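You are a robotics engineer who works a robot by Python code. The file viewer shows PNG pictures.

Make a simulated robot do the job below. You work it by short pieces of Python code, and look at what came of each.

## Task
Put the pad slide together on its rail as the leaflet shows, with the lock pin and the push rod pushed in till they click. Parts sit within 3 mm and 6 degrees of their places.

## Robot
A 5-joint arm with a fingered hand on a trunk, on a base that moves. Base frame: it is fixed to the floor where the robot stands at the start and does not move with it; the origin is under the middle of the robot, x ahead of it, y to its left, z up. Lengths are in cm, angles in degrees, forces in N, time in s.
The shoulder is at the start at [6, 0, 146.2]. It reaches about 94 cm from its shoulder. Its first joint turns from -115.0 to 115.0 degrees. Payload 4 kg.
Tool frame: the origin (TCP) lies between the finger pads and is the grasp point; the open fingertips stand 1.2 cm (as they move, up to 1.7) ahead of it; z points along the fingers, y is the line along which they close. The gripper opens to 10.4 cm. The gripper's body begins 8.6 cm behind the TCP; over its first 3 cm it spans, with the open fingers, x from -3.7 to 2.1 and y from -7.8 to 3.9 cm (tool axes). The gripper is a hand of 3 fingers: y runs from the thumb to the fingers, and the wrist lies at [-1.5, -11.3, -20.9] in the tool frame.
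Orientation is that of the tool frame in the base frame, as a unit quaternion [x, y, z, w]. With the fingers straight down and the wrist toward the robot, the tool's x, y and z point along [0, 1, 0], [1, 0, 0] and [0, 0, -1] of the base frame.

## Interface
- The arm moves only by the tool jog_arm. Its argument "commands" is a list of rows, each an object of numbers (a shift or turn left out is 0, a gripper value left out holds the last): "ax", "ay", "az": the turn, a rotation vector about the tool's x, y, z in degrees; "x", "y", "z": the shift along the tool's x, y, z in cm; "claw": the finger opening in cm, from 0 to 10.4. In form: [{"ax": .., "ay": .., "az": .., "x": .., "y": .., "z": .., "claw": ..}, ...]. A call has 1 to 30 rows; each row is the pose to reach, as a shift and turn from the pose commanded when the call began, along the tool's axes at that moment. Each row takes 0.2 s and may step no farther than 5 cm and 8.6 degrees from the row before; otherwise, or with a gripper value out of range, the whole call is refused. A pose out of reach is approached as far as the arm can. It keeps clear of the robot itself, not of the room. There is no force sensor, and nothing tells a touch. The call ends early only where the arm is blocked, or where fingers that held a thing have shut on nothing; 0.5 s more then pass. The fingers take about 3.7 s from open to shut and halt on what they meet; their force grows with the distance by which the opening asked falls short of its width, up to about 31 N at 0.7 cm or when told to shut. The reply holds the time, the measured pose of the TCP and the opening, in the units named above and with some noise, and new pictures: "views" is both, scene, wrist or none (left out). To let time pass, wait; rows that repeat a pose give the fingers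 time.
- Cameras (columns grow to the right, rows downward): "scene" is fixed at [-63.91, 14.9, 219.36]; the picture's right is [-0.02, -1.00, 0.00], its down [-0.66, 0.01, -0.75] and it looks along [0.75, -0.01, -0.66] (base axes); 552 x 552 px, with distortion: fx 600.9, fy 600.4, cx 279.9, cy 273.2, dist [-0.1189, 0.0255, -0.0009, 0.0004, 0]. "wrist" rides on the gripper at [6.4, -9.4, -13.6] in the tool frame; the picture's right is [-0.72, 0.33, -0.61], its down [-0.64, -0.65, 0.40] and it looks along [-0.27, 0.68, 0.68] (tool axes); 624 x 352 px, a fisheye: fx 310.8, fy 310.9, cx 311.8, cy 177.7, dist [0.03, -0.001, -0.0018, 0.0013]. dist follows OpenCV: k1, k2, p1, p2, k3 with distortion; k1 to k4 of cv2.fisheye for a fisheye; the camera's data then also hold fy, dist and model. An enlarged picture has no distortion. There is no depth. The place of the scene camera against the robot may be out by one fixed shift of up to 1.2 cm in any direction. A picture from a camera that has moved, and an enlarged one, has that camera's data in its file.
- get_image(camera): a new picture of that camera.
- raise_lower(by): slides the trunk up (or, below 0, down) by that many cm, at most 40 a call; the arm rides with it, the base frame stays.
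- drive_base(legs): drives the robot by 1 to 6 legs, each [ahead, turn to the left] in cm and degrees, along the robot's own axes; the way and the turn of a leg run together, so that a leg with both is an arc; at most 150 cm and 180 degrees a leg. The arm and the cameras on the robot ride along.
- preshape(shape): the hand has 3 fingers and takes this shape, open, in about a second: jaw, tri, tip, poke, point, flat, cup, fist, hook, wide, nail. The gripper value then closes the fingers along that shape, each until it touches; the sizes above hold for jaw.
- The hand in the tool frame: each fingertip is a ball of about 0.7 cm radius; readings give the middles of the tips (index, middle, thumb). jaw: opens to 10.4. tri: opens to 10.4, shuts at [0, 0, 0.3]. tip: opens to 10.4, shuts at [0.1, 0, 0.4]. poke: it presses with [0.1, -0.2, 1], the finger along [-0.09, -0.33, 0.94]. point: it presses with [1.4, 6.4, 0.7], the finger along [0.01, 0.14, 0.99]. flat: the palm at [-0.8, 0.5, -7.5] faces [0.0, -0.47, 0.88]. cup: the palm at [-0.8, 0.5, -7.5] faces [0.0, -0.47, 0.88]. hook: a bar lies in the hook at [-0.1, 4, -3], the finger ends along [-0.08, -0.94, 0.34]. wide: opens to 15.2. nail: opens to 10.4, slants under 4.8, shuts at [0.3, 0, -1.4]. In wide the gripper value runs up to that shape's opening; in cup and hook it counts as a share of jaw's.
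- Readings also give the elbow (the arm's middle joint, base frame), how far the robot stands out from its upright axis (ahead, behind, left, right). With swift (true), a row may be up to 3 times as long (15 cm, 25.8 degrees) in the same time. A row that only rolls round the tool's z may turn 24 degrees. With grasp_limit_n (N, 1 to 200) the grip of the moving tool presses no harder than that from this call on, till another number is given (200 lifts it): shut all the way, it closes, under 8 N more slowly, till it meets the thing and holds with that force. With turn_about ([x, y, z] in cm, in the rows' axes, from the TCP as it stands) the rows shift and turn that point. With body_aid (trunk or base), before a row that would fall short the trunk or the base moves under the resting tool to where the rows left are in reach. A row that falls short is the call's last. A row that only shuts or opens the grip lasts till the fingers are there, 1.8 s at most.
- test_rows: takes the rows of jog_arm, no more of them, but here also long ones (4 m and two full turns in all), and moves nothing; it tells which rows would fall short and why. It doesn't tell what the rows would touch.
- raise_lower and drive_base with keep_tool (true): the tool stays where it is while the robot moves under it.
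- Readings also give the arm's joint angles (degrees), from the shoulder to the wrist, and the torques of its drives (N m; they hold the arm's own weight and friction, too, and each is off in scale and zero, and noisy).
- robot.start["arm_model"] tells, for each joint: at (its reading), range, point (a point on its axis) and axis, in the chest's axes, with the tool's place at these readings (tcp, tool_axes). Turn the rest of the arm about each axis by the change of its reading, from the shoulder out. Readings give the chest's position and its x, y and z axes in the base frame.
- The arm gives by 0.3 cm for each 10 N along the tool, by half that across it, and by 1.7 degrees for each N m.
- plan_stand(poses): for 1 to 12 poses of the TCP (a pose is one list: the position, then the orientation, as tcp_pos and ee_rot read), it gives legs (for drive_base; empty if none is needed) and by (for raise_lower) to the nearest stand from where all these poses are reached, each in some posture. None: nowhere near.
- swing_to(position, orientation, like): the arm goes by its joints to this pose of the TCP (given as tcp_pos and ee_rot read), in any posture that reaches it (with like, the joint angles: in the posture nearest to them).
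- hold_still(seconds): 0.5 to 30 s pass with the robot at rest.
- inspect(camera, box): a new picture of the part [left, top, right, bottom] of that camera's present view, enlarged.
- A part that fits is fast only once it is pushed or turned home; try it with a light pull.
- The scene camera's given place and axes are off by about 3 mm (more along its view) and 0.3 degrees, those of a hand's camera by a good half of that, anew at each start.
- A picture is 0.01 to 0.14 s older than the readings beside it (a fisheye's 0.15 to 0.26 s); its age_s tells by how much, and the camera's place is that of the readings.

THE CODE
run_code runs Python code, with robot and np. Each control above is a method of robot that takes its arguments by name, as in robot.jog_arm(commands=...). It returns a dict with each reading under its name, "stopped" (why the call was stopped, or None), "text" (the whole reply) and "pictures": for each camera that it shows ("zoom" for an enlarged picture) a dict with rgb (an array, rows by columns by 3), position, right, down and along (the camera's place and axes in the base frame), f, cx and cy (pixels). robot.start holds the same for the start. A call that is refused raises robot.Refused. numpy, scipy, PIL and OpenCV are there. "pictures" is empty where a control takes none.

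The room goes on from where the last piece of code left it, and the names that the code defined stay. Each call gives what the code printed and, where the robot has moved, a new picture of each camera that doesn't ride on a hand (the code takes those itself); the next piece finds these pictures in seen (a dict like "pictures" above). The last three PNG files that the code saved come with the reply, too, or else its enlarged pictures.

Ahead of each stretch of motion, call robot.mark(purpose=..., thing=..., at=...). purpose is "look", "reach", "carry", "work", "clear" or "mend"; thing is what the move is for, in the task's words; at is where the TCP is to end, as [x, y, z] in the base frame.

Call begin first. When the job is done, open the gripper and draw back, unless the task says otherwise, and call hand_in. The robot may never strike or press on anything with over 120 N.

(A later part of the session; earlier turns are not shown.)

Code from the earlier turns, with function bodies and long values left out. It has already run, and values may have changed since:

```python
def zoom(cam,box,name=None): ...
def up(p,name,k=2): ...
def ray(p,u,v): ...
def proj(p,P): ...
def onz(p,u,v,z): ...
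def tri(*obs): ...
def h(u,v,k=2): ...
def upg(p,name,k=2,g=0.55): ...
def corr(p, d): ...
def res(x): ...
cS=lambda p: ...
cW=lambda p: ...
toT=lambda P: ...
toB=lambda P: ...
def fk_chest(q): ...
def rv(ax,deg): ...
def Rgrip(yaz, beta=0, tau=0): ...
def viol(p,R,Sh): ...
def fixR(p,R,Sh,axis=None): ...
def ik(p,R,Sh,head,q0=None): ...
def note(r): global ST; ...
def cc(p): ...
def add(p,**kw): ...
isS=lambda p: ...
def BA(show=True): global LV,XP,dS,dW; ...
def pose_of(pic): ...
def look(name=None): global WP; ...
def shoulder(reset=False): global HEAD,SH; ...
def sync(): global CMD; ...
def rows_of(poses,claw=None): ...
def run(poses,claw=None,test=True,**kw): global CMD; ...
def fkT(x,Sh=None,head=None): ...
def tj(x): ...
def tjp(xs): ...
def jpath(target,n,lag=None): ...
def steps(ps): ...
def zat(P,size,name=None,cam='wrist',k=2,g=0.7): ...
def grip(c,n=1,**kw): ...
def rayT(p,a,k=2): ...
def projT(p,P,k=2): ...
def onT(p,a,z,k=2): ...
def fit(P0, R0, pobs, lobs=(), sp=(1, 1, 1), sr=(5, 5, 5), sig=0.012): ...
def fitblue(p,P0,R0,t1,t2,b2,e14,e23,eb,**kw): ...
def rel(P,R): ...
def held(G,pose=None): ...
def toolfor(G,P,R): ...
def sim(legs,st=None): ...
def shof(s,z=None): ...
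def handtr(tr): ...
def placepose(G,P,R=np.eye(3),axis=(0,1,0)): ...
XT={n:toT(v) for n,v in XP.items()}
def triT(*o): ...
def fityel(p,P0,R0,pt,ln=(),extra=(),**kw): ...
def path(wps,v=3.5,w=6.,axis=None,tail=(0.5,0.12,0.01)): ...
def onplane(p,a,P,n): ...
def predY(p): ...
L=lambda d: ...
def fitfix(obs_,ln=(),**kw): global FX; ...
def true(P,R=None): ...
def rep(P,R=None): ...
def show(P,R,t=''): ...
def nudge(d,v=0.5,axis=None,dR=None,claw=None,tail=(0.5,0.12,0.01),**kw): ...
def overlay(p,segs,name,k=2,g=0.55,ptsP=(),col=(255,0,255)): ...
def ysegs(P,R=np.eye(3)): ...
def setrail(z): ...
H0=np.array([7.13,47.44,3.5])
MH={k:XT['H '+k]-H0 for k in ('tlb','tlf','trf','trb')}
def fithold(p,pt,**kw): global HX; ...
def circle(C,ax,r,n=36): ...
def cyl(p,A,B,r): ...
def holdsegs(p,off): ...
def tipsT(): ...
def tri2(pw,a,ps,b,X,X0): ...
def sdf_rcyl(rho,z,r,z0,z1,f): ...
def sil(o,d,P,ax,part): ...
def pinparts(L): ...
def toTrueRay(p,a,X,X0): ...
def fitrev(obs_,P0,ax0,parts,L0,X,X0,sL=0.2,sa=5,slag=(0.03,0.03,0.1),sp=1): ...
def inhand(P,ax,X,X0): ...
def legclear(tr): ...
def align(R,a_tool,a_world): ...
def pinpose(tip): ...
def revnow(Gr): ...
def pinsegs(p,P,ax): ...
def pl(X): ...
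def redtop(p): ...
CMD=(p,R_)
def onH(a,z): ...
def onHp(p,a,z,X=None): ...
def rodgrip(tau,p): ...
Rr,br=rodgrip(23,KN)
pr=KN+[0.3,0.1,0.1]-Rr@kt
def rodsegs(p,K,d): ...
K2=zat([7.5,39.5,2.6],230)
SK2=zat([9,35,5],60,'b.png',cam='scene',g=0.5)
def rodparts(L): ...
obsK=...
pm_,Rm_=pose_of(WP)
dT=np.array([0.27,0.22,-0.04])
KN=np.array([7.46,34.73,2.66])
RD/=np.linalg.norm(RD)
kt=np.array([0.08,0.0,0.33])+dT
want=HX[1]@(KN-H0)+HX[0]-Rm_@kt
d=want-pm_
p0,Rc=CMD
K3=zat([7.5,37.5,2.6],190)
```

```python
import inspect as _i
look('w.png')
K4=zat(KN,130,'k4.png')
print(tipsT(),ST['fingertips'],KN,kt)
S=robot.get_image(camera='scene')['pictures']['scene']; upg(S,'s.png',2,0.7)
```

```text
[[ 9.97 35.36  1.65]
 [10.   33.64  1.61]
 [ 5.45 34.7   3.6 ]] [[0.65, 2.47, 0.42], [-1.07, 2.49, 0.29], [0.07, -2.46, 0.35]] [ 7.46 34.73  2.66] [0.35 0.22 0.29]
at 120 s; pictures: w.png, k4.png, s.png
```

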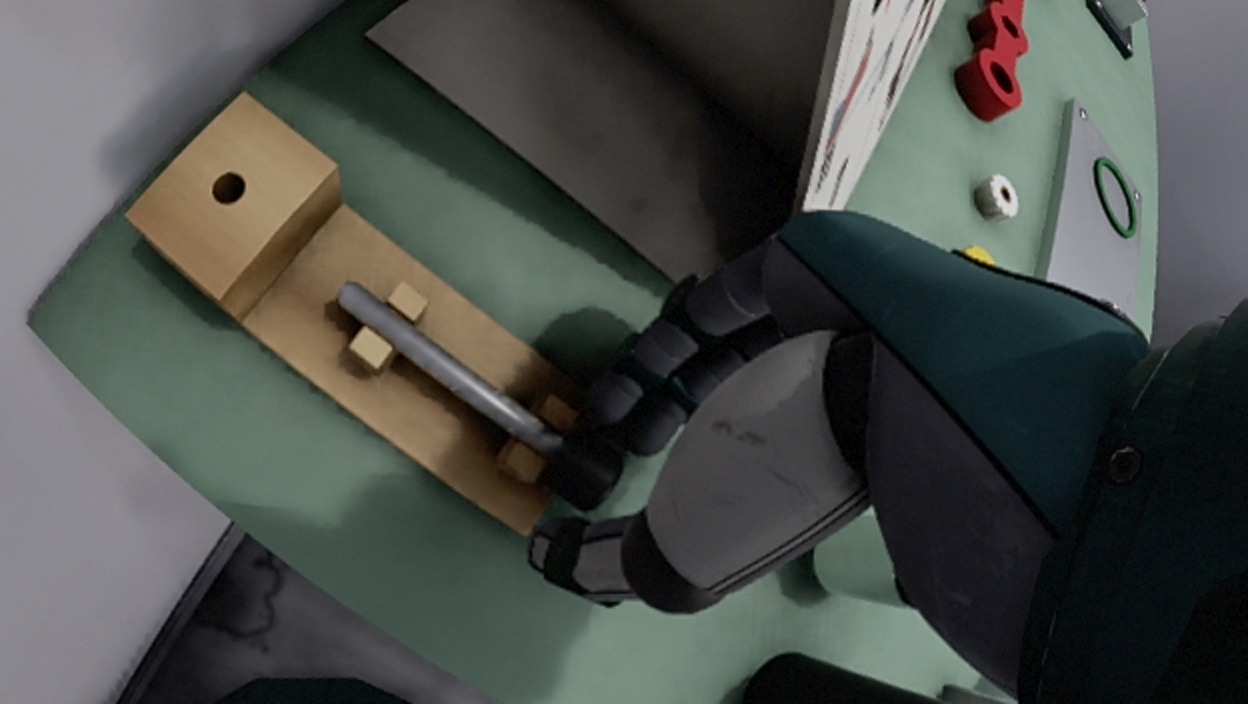

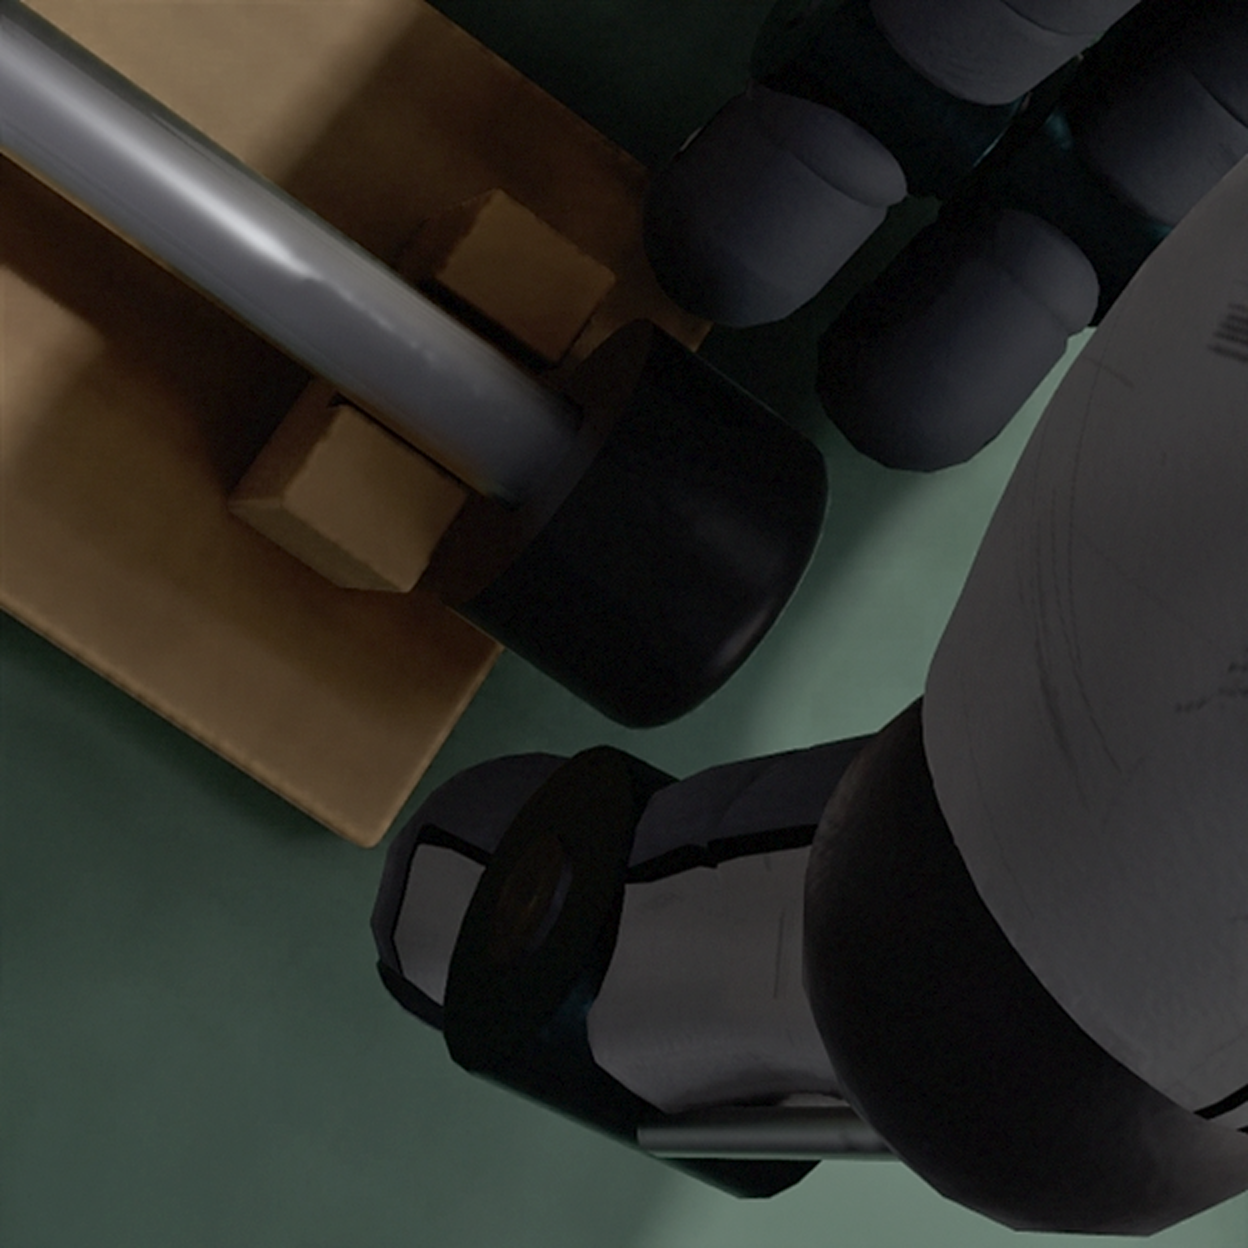

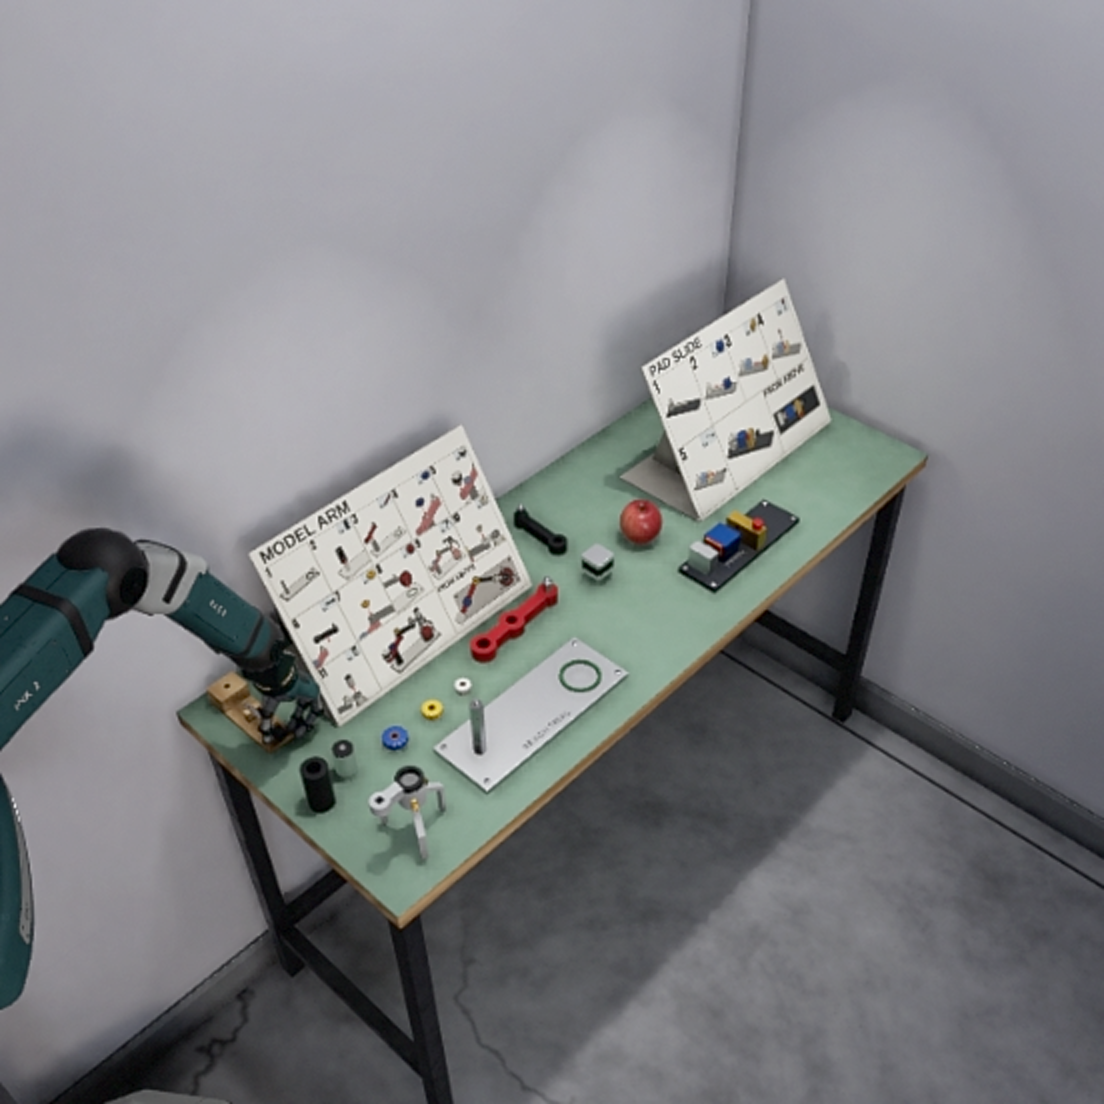

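```python
r=nudge((0.12,0.05,0),v=0.5,axis='y',claw=2.6,tail=(0.3,0.01),grasp_limit_n=20)
K5=zat(KN,130,'k5.png')
print(tipsT(),ST['fingertips'])
SK5=zat(KN,50,'sk5.png',cam='scene')
```

```text
t 121.7 stop None tcpT [ 7.82 34.31  2.86] open 2.63 base [-51.09  14.68] -23.44 q [-42.7  79.5  72.4  13.3  21.4] tq [  0.03 -21.4   -5.25  -0.31  -0.04]
rows 3 meas [ 7.85 34.41  2.99] err [ 0.04 -0.11  0.02] [-0.21  0.07 -0.05]
[[10.   35.37  1.91]
 [ 9.74 33.65  1.76]
 [ 5.84 34.71  3.63]] [[0.63, 2.2, 0.28], [-1.1, 1.99, 0.36], [0.05, -2.31, 0.27]]
at 122 s; pictures: scene, k5.png, sk5.png
```

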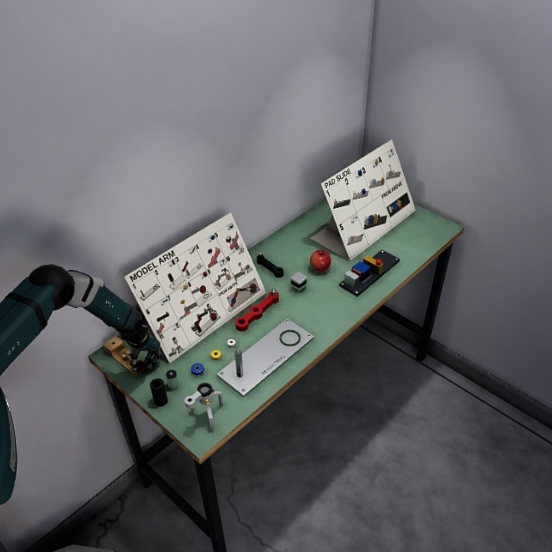

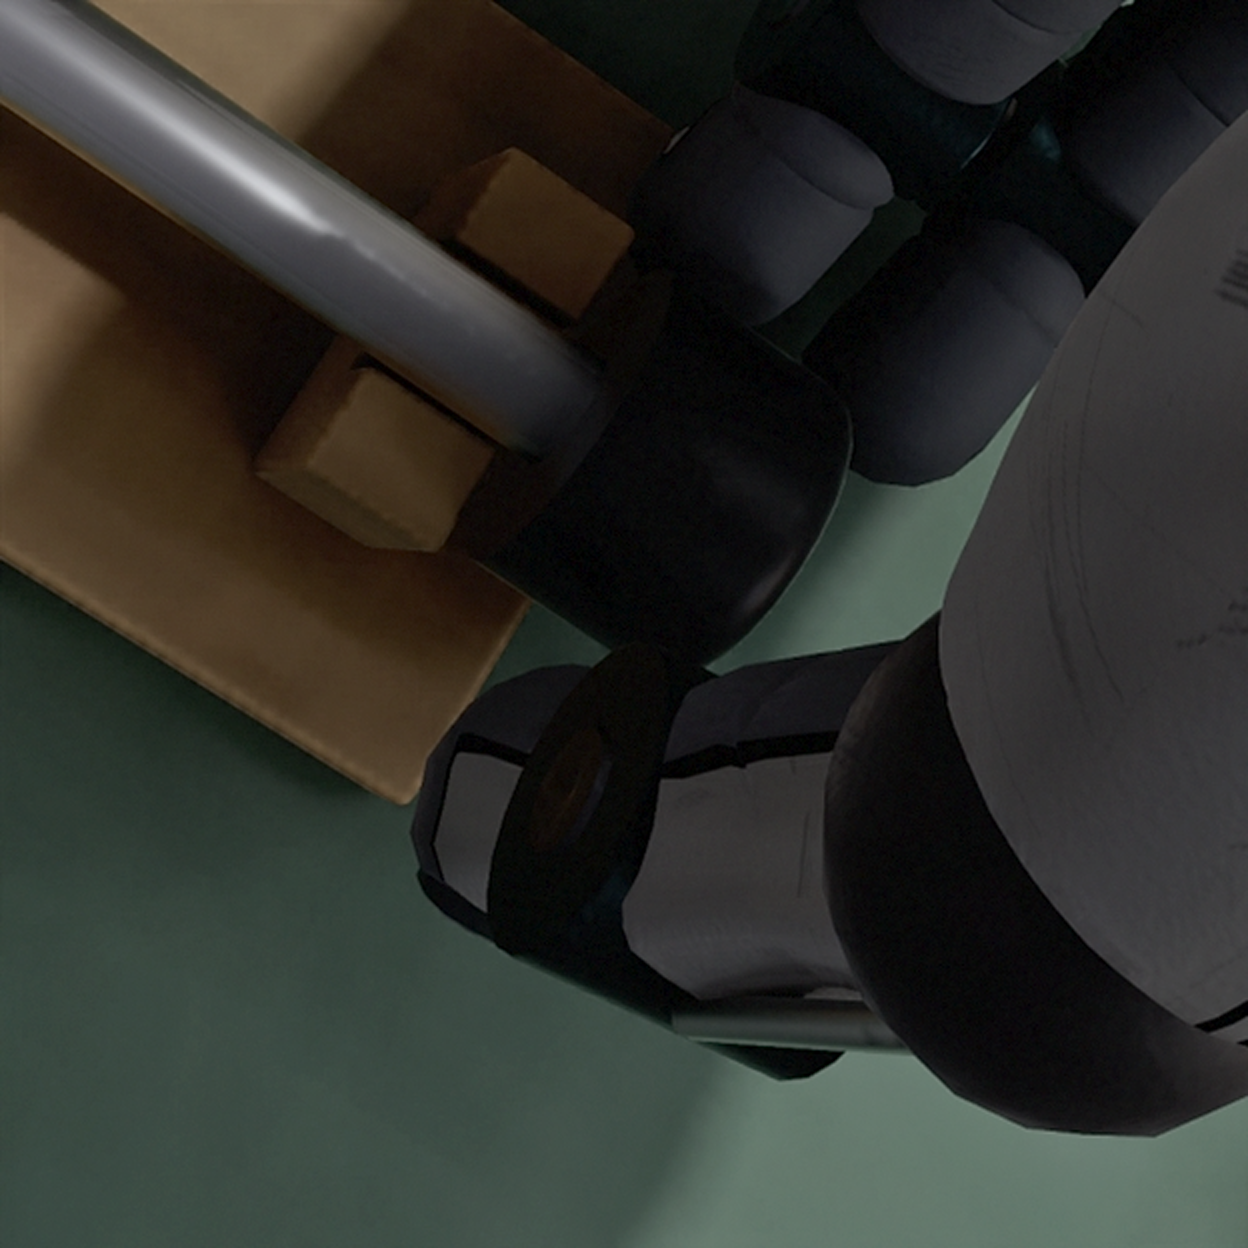

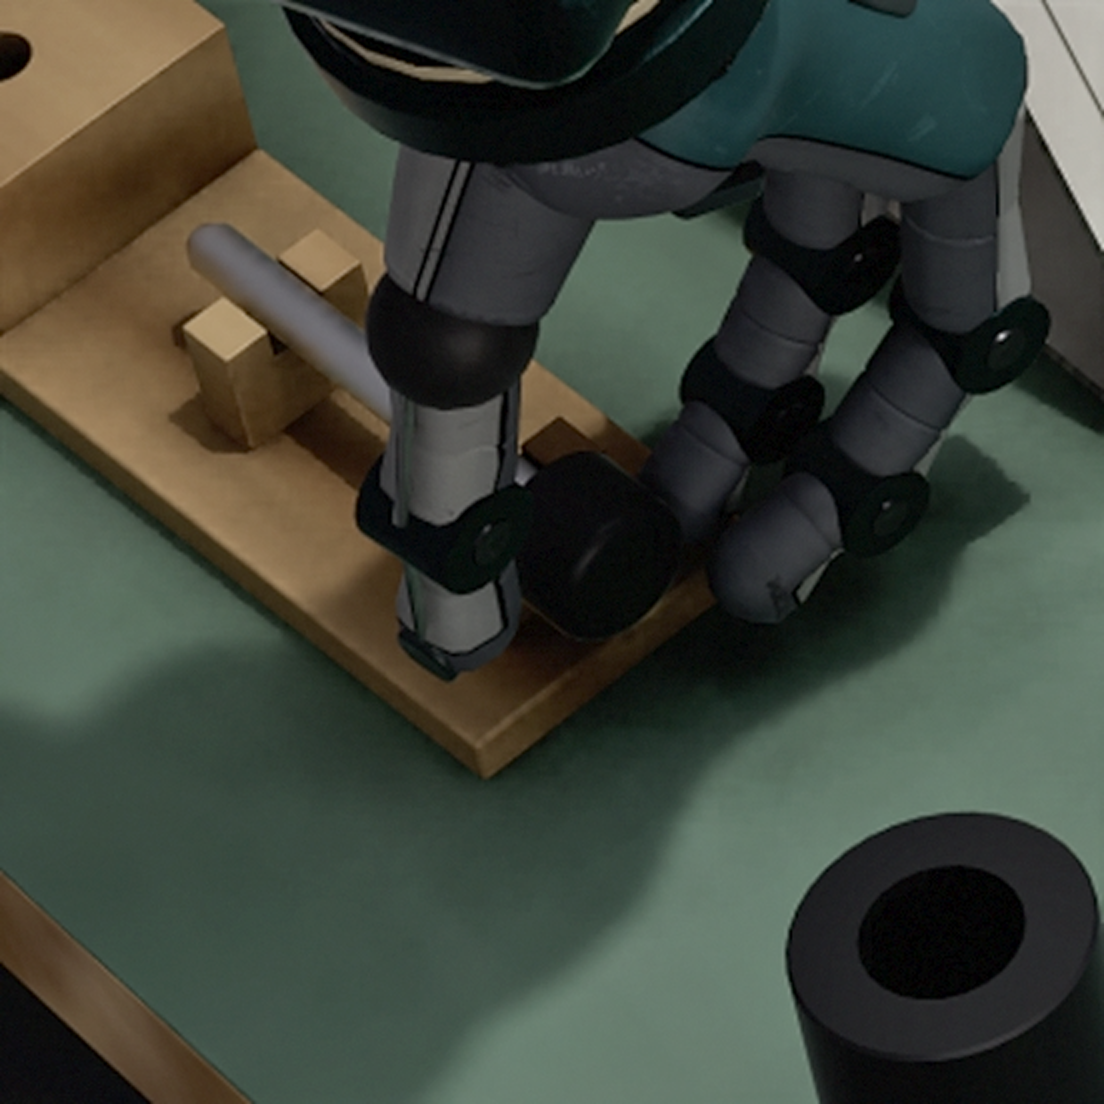

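```python
print({k:np.round(v+H0,2).tolist() for k,v in MH.items()}, H0)
g=robot.get_image(camera='wrist');print([k for k in g])
print(HX)
look()
K6=zat(KN+[0,3,0],220,'k6.png')
```

```text
{'tlb': [4.63, 49.38, 3.47], 'tlf': [4.73, 45.49, 3.47], 'trf': [9.6, 45.48, 3.53], 'trb': [9.55, 49.43, 3.52], 'fr': [9.83, 34.73, 0.84], 'hole': [7.14, 47.45, 3.5], 'fl': [5.02, 34.64, 0.84], 'bl': [4.7, 45.35, 0.84], 'br': [9.68, 45.48, 0.84]} [ 7.13 47.44  3.5 ]
['stopped', 'text', 'taken', 'pictures']
(array([ 7.39, 47.62,  3.58]), array([[ 1.  ,  0.01,  0.  ],
       [-0.01,  1.  , -0.  ],
       [-0.  ,  0.  ,  1.  ]]))
at 122 s; pictures: k6.png
```

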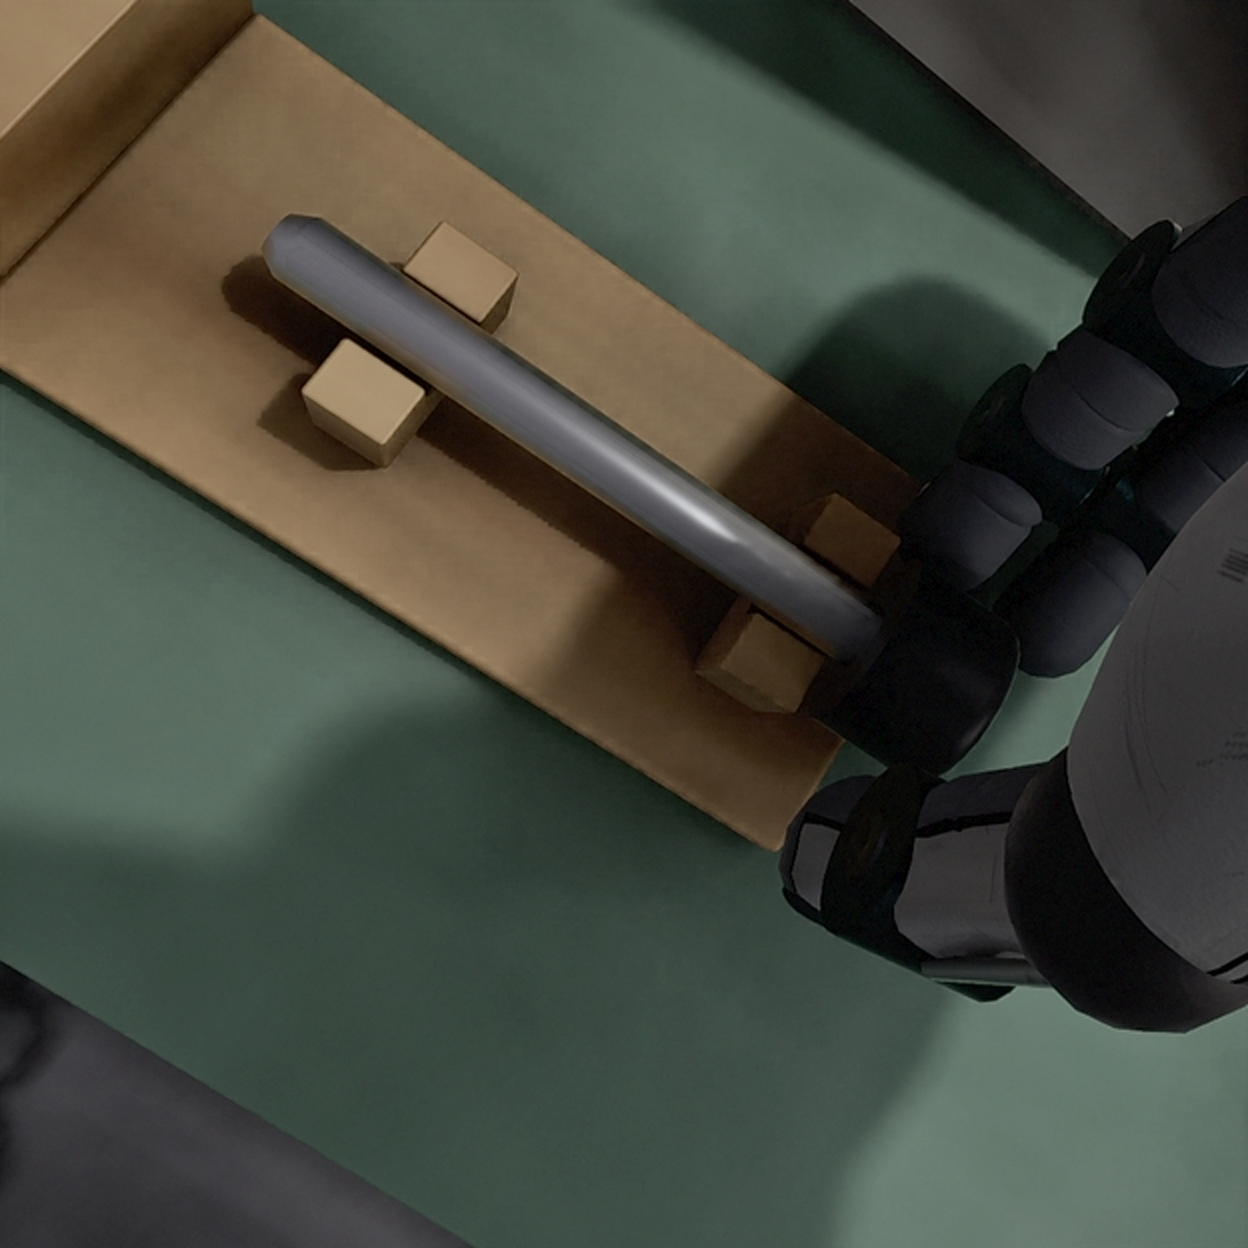

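```python
for px in [(899,541),(832,492),(868,587),(794,712),(719,664),(826,660)]: print(px,onT(K6,px,2.8))
print(onT(K6,(775,853),0.9))
p,R=pose_of(WP)
for op in (2.6,2.1):
    h=op/2+0.72
    print(op,[(p+R@(np.array(t)+dT)).round(2).tolist() for t in ([0.62,h,0.36],[-1.1,h,0.36],[0.03,-h-0.08,0.28])])
KK=np.array([7.9,34.85,2.66])
h=2.02
segs=rodsegs(K6,KK,RD)
cam=toT(K6['position'])
for t in ([0.62,h,0.36],[-1.1,h,0.36],[0.03,-h-0.08,0.28]):
    c=p+R@(np.array(t)+dT);d=c-cam;segs+=circle(c,d/np.linalg.norm(d),0.72)
overlay(K6,segs,'o.png',g=0.45)
```

```text
(899, 541) [ 9.19 36.12  2.8 ]
(832, 492) [ 9.17 37.11  2.8 ]
(868, 587) [ 8.53 36.11  2.8 ]
(794, 712) [ 6.89 36.    2.8 ]
(719, 664) [ 6.84 37.01  2.8 ]
(826, 660) [ 7.57 36.04  2.8 ]
[ 5.62 34.8   0.9 ]
2.6 [[9.8, 35.36, 1.9], [9.76, 33.65, 1.75], [6.03, 34.7, 3.54]]
2.1 [[9.57, 35.36, 2.0], [9.53, 33.64, 1.85], [6.26, 34.7, 3.44]]
Traceback (most recent call last):
  File "code94", line 9, in <module>
    segs=rodsegs(K6,KK,RD)
  File "code87", line 7, in rodsegs
    def rodsegs(p,K,d): return cyl(p,K-0.775*d,K+0.775*d,1.1)+cyl(p,K+0.775*d,K+8.1*d,0.395)+circle(K+8.4*d,d,0.25)
                               ~~~^^^^^^^^^^^^^^^^^^^^^^^^^^^
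  File "code57", line 13, in cyl
    A=np.array(A,float);B=np.array(B,float);ax=B-A;o=rayT(p,(0,0))[0];t=np.cross(ax,A-o);t/=np.linalg.norm(t)
                                                     ~~~~^^^^^^^^^
  File "code24", line 3, in rayT
    o,d=ray(cc(p),*h(*a,k));return toT(o),RT.T@d
                   ~^^^^^^
TypeError: 'float' object is not callable
at 122 s; pictures: none, as the robot has not moved
```

```python
import linecache,re
def h(u,v,k=2): return ((u+.5)/k-.5,(v+.5)/k-.5)
KK=np.array([8.05,35.0,2.70])
hh=2.02
segs=rodsegs(K6,KK,RD)
cam=toT(K6['position'])
for t in ([0.62,hh,0.36],[-1.1,hh,0.36],[0.03,-hh-0.08,0.28]):
    c=p+R@(np.array(t)+dT);d=c-cam;segs+=circle(c,d/np.linalg.norm(d),0.72)
overlay(K6,segs,'o.png',g=0.45)
```

```text
at 122 s; pictures: o.png
```

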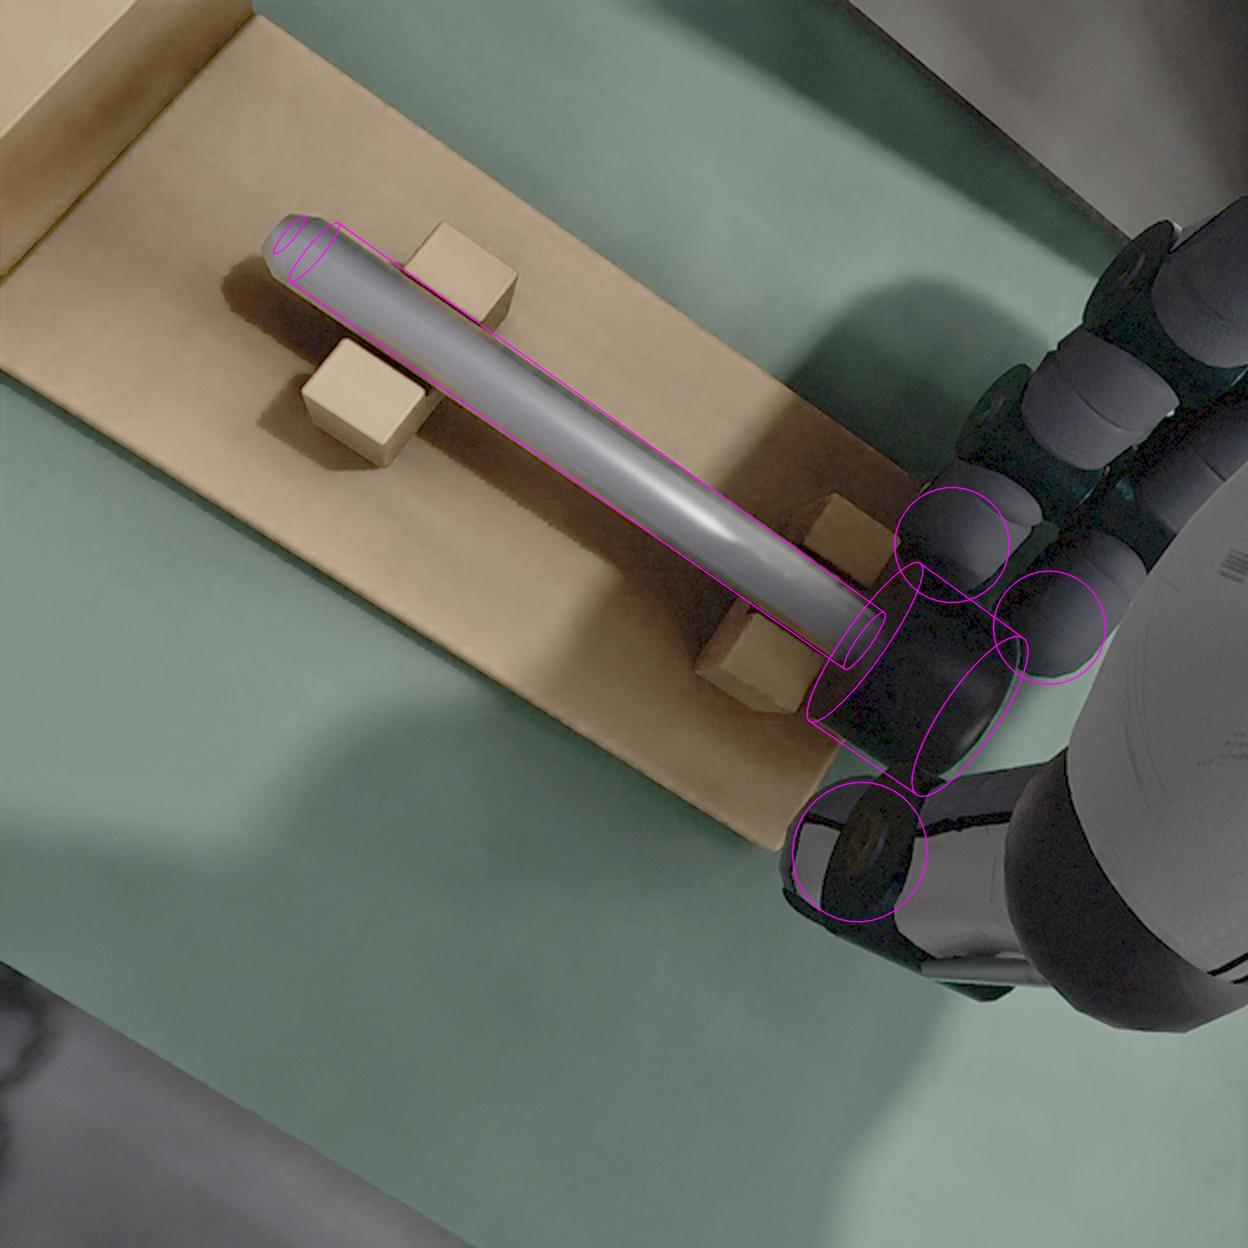

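```python
ps=path([(CMD[0]+np.array([0.14,0.12,-0.04]),CMD[1])],v=0.5,axis='y',tail=(0.2,0.01))
ps=ps+[ps[-1]]
r=run(ps,claw=[2.6,2.3,2.0,0.0][-len(ps):],grasp_limit_n=20)
K7=zat(KN+[0,3,0],220,'k7.png',g=0.5)
print(tipsT(),ST['fingertips'])
SK7=zat(KN,50,'sk7.png',cam='scene')
```

```text
t 123.3 stop None tcpT [ 7.85 34.52  2.92] open 1.94 base [-51.09  14.68] -23.44 q [-42.9  79.6  72.   13.6  21.6] tq [ -0.14 -20.57  -5.02  -0.26  -0.06]
rows 4 meas [ 7.9  34.64  2.89] err [-0.04  0.   -0.04] [-0.12  0.05 -0.1 ]
[[ 9.53 35.6   1.91]
 [ 9.3  33.86  2.05]
 [ 6.71 34.89  3.2 ]] [[0.63, 1.68, 0.39], [-1.09, 1.39, 0.19], [-0.02, -1.43, 0.25]]
at 123 s; pictures: scene, k7.png, sk7.png
```

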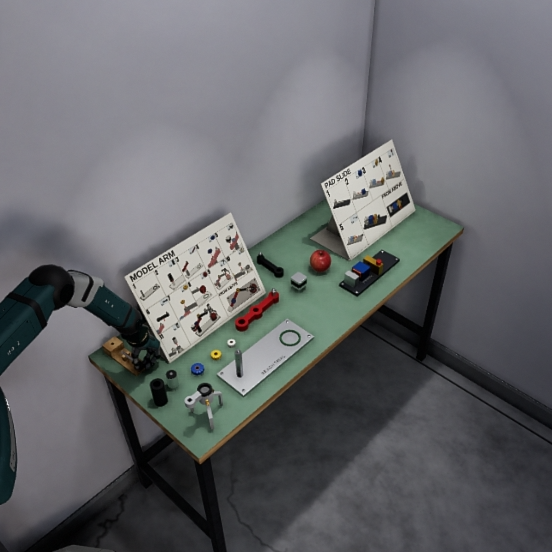

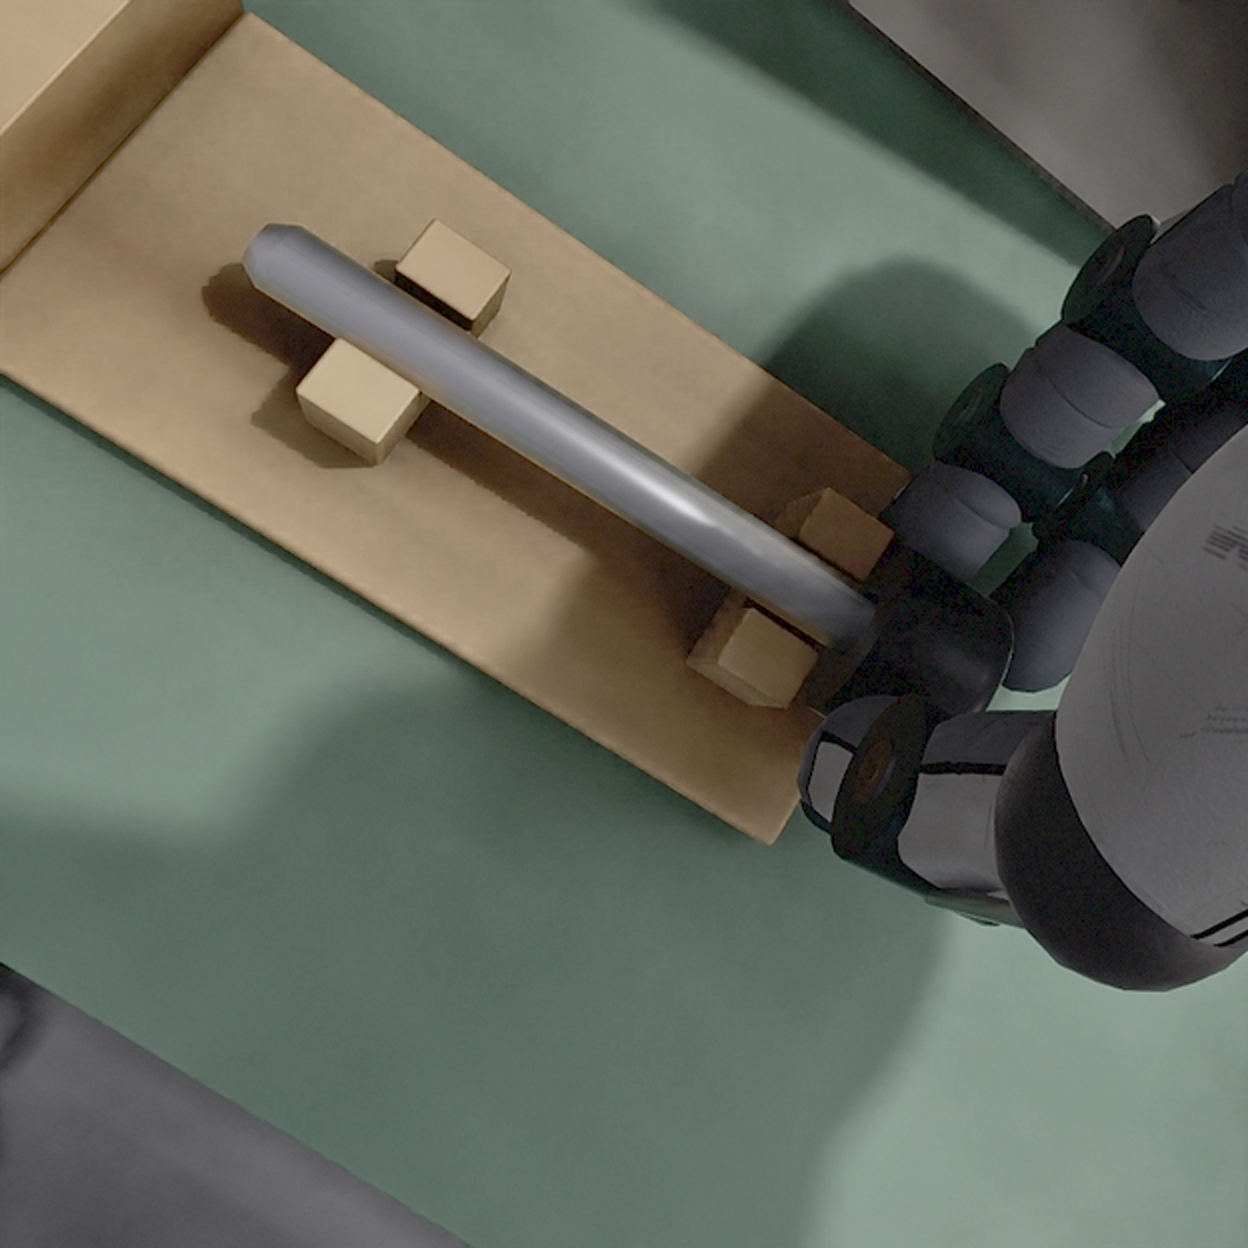

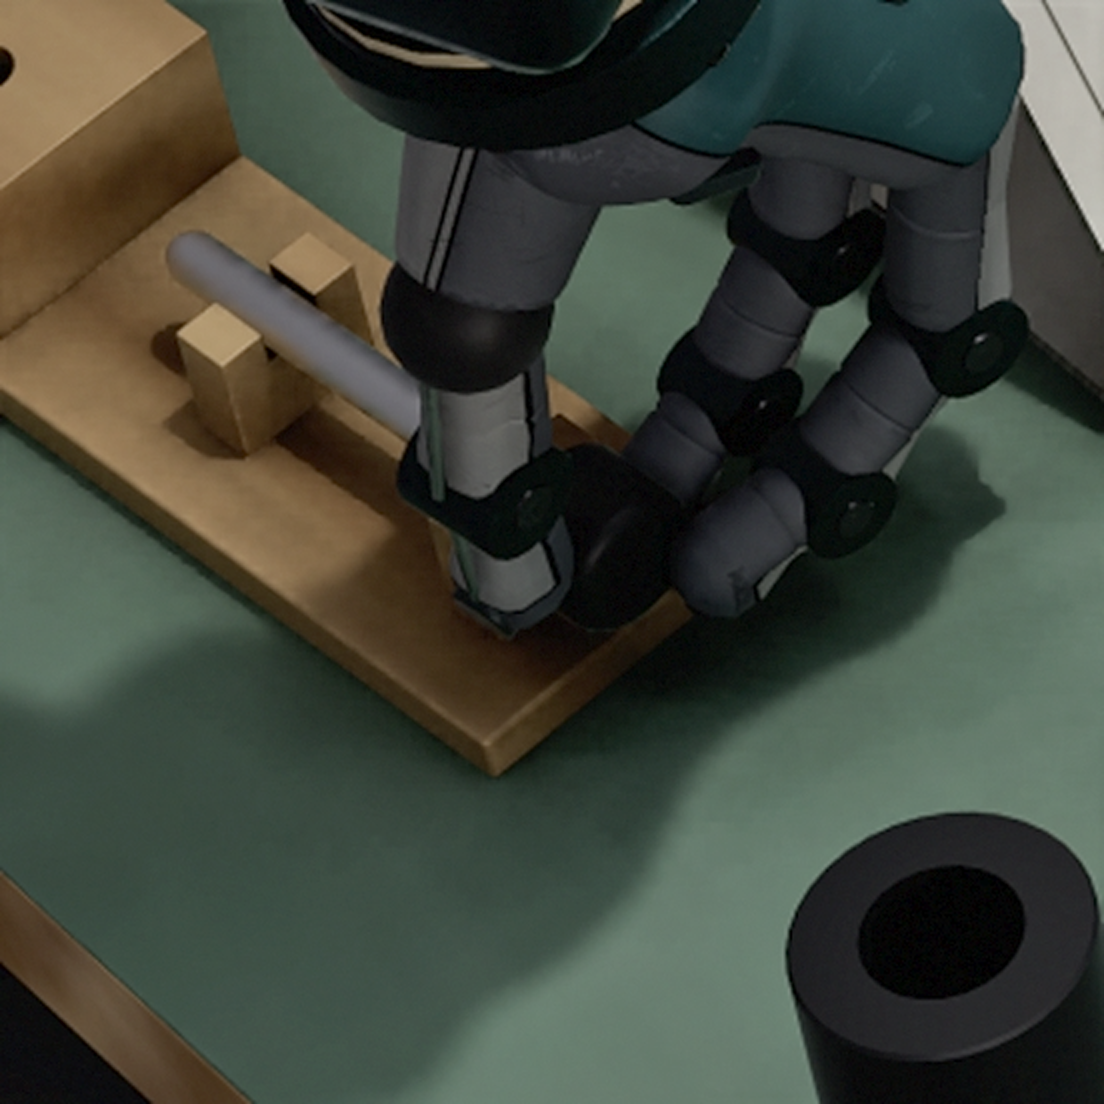

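```python
robot.mark(purpose='carry',thing='push rod',at=toB([101,12.16,4.5]).round(1).tolist())
r=nudge((0,0,1.5),v=0.6,axis='y',tail=(0.5,0.1))
K8=zat(KN+[0,3,1.5],220,'k8.png',g=0.5)
print(tipsT(),ST['fingertips'])
SK8=zat(KN+[0,2,1.5],60,'sk8.png',cam='scene')
```

```text
t 124.6 stop None tcpT [ 7.9  34.55  4.39] open 1.89 base [-51.09  14.68] -23.44 q [-42.9  77.2  74.3  13.7  21.5] tq [  0.26 -21.6   -4.92  -0.45  -0.09]
rows 5 meas [ 7.76 34.66  4.44] err [-0.18  0.02  0.  ] [-0.11  0.14 -0.14]
[[ 9.41 35.63  3.5 ]
 [ 9.07 33.87  3.69]
 [ 6.84 34.82  4.79]] [[0.64, 1.68, 0.34], [-1.1, 1.26, 0.14], [-0.1, -1.2, 0.1]]
at 125 s; pictures: scene, k8.png, sk8.png
```

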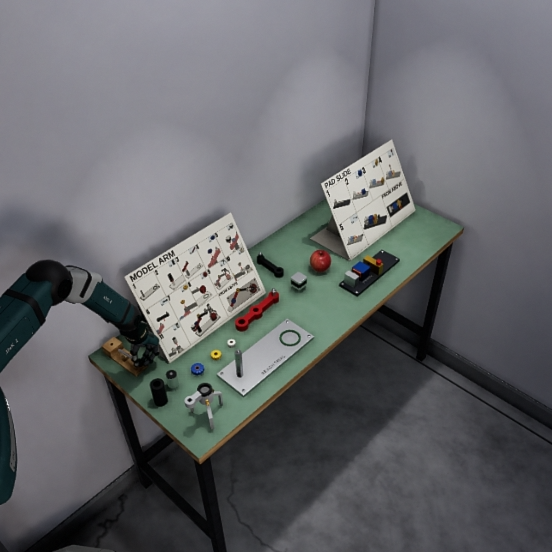

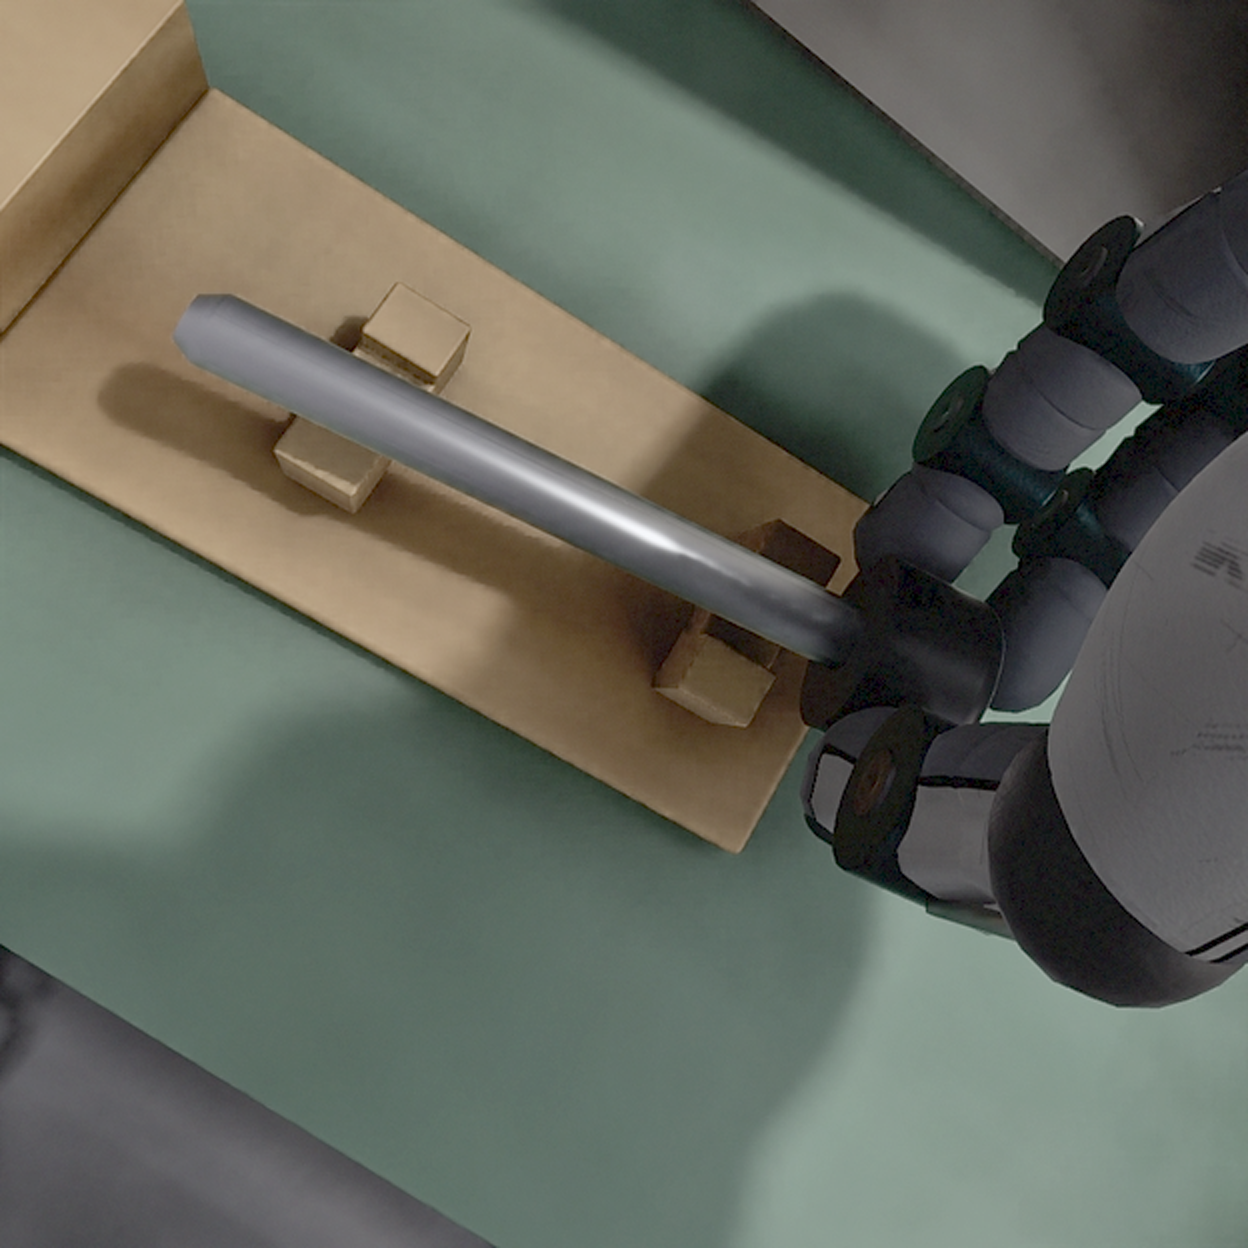

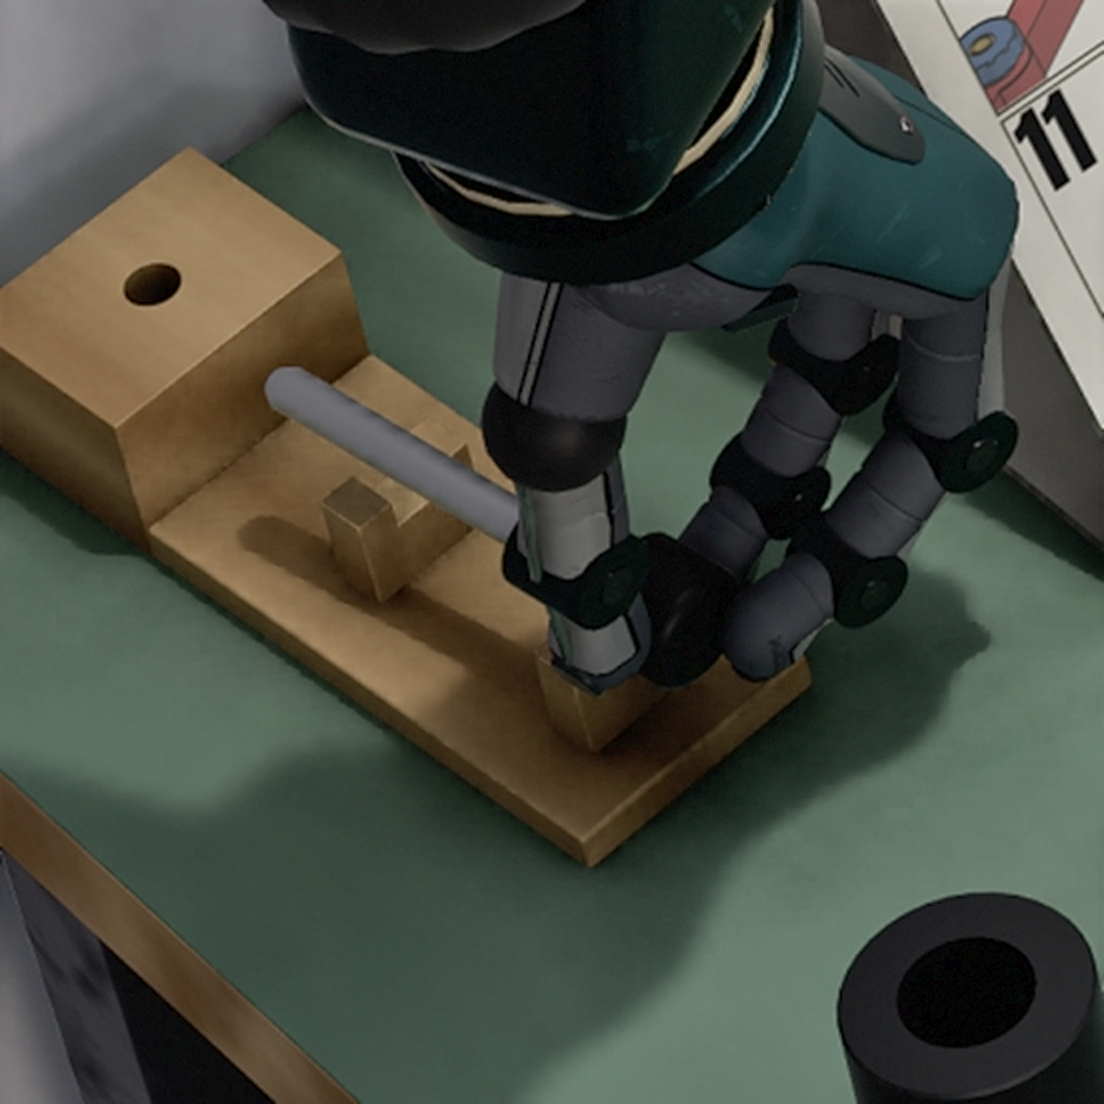

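```python
BOXR=[160,100,380,320]
def rodpic(name=None):
    p=zoom('wrist',BOXR)
    if name: upg(p,name,2,0.5)
    return p
RA=rodpic('ra.png')
look('w.png')
print(robot.get_image(camera='wrist')['taken'])
```

```text
at 125 s; pictures: ra.png, w.png
```

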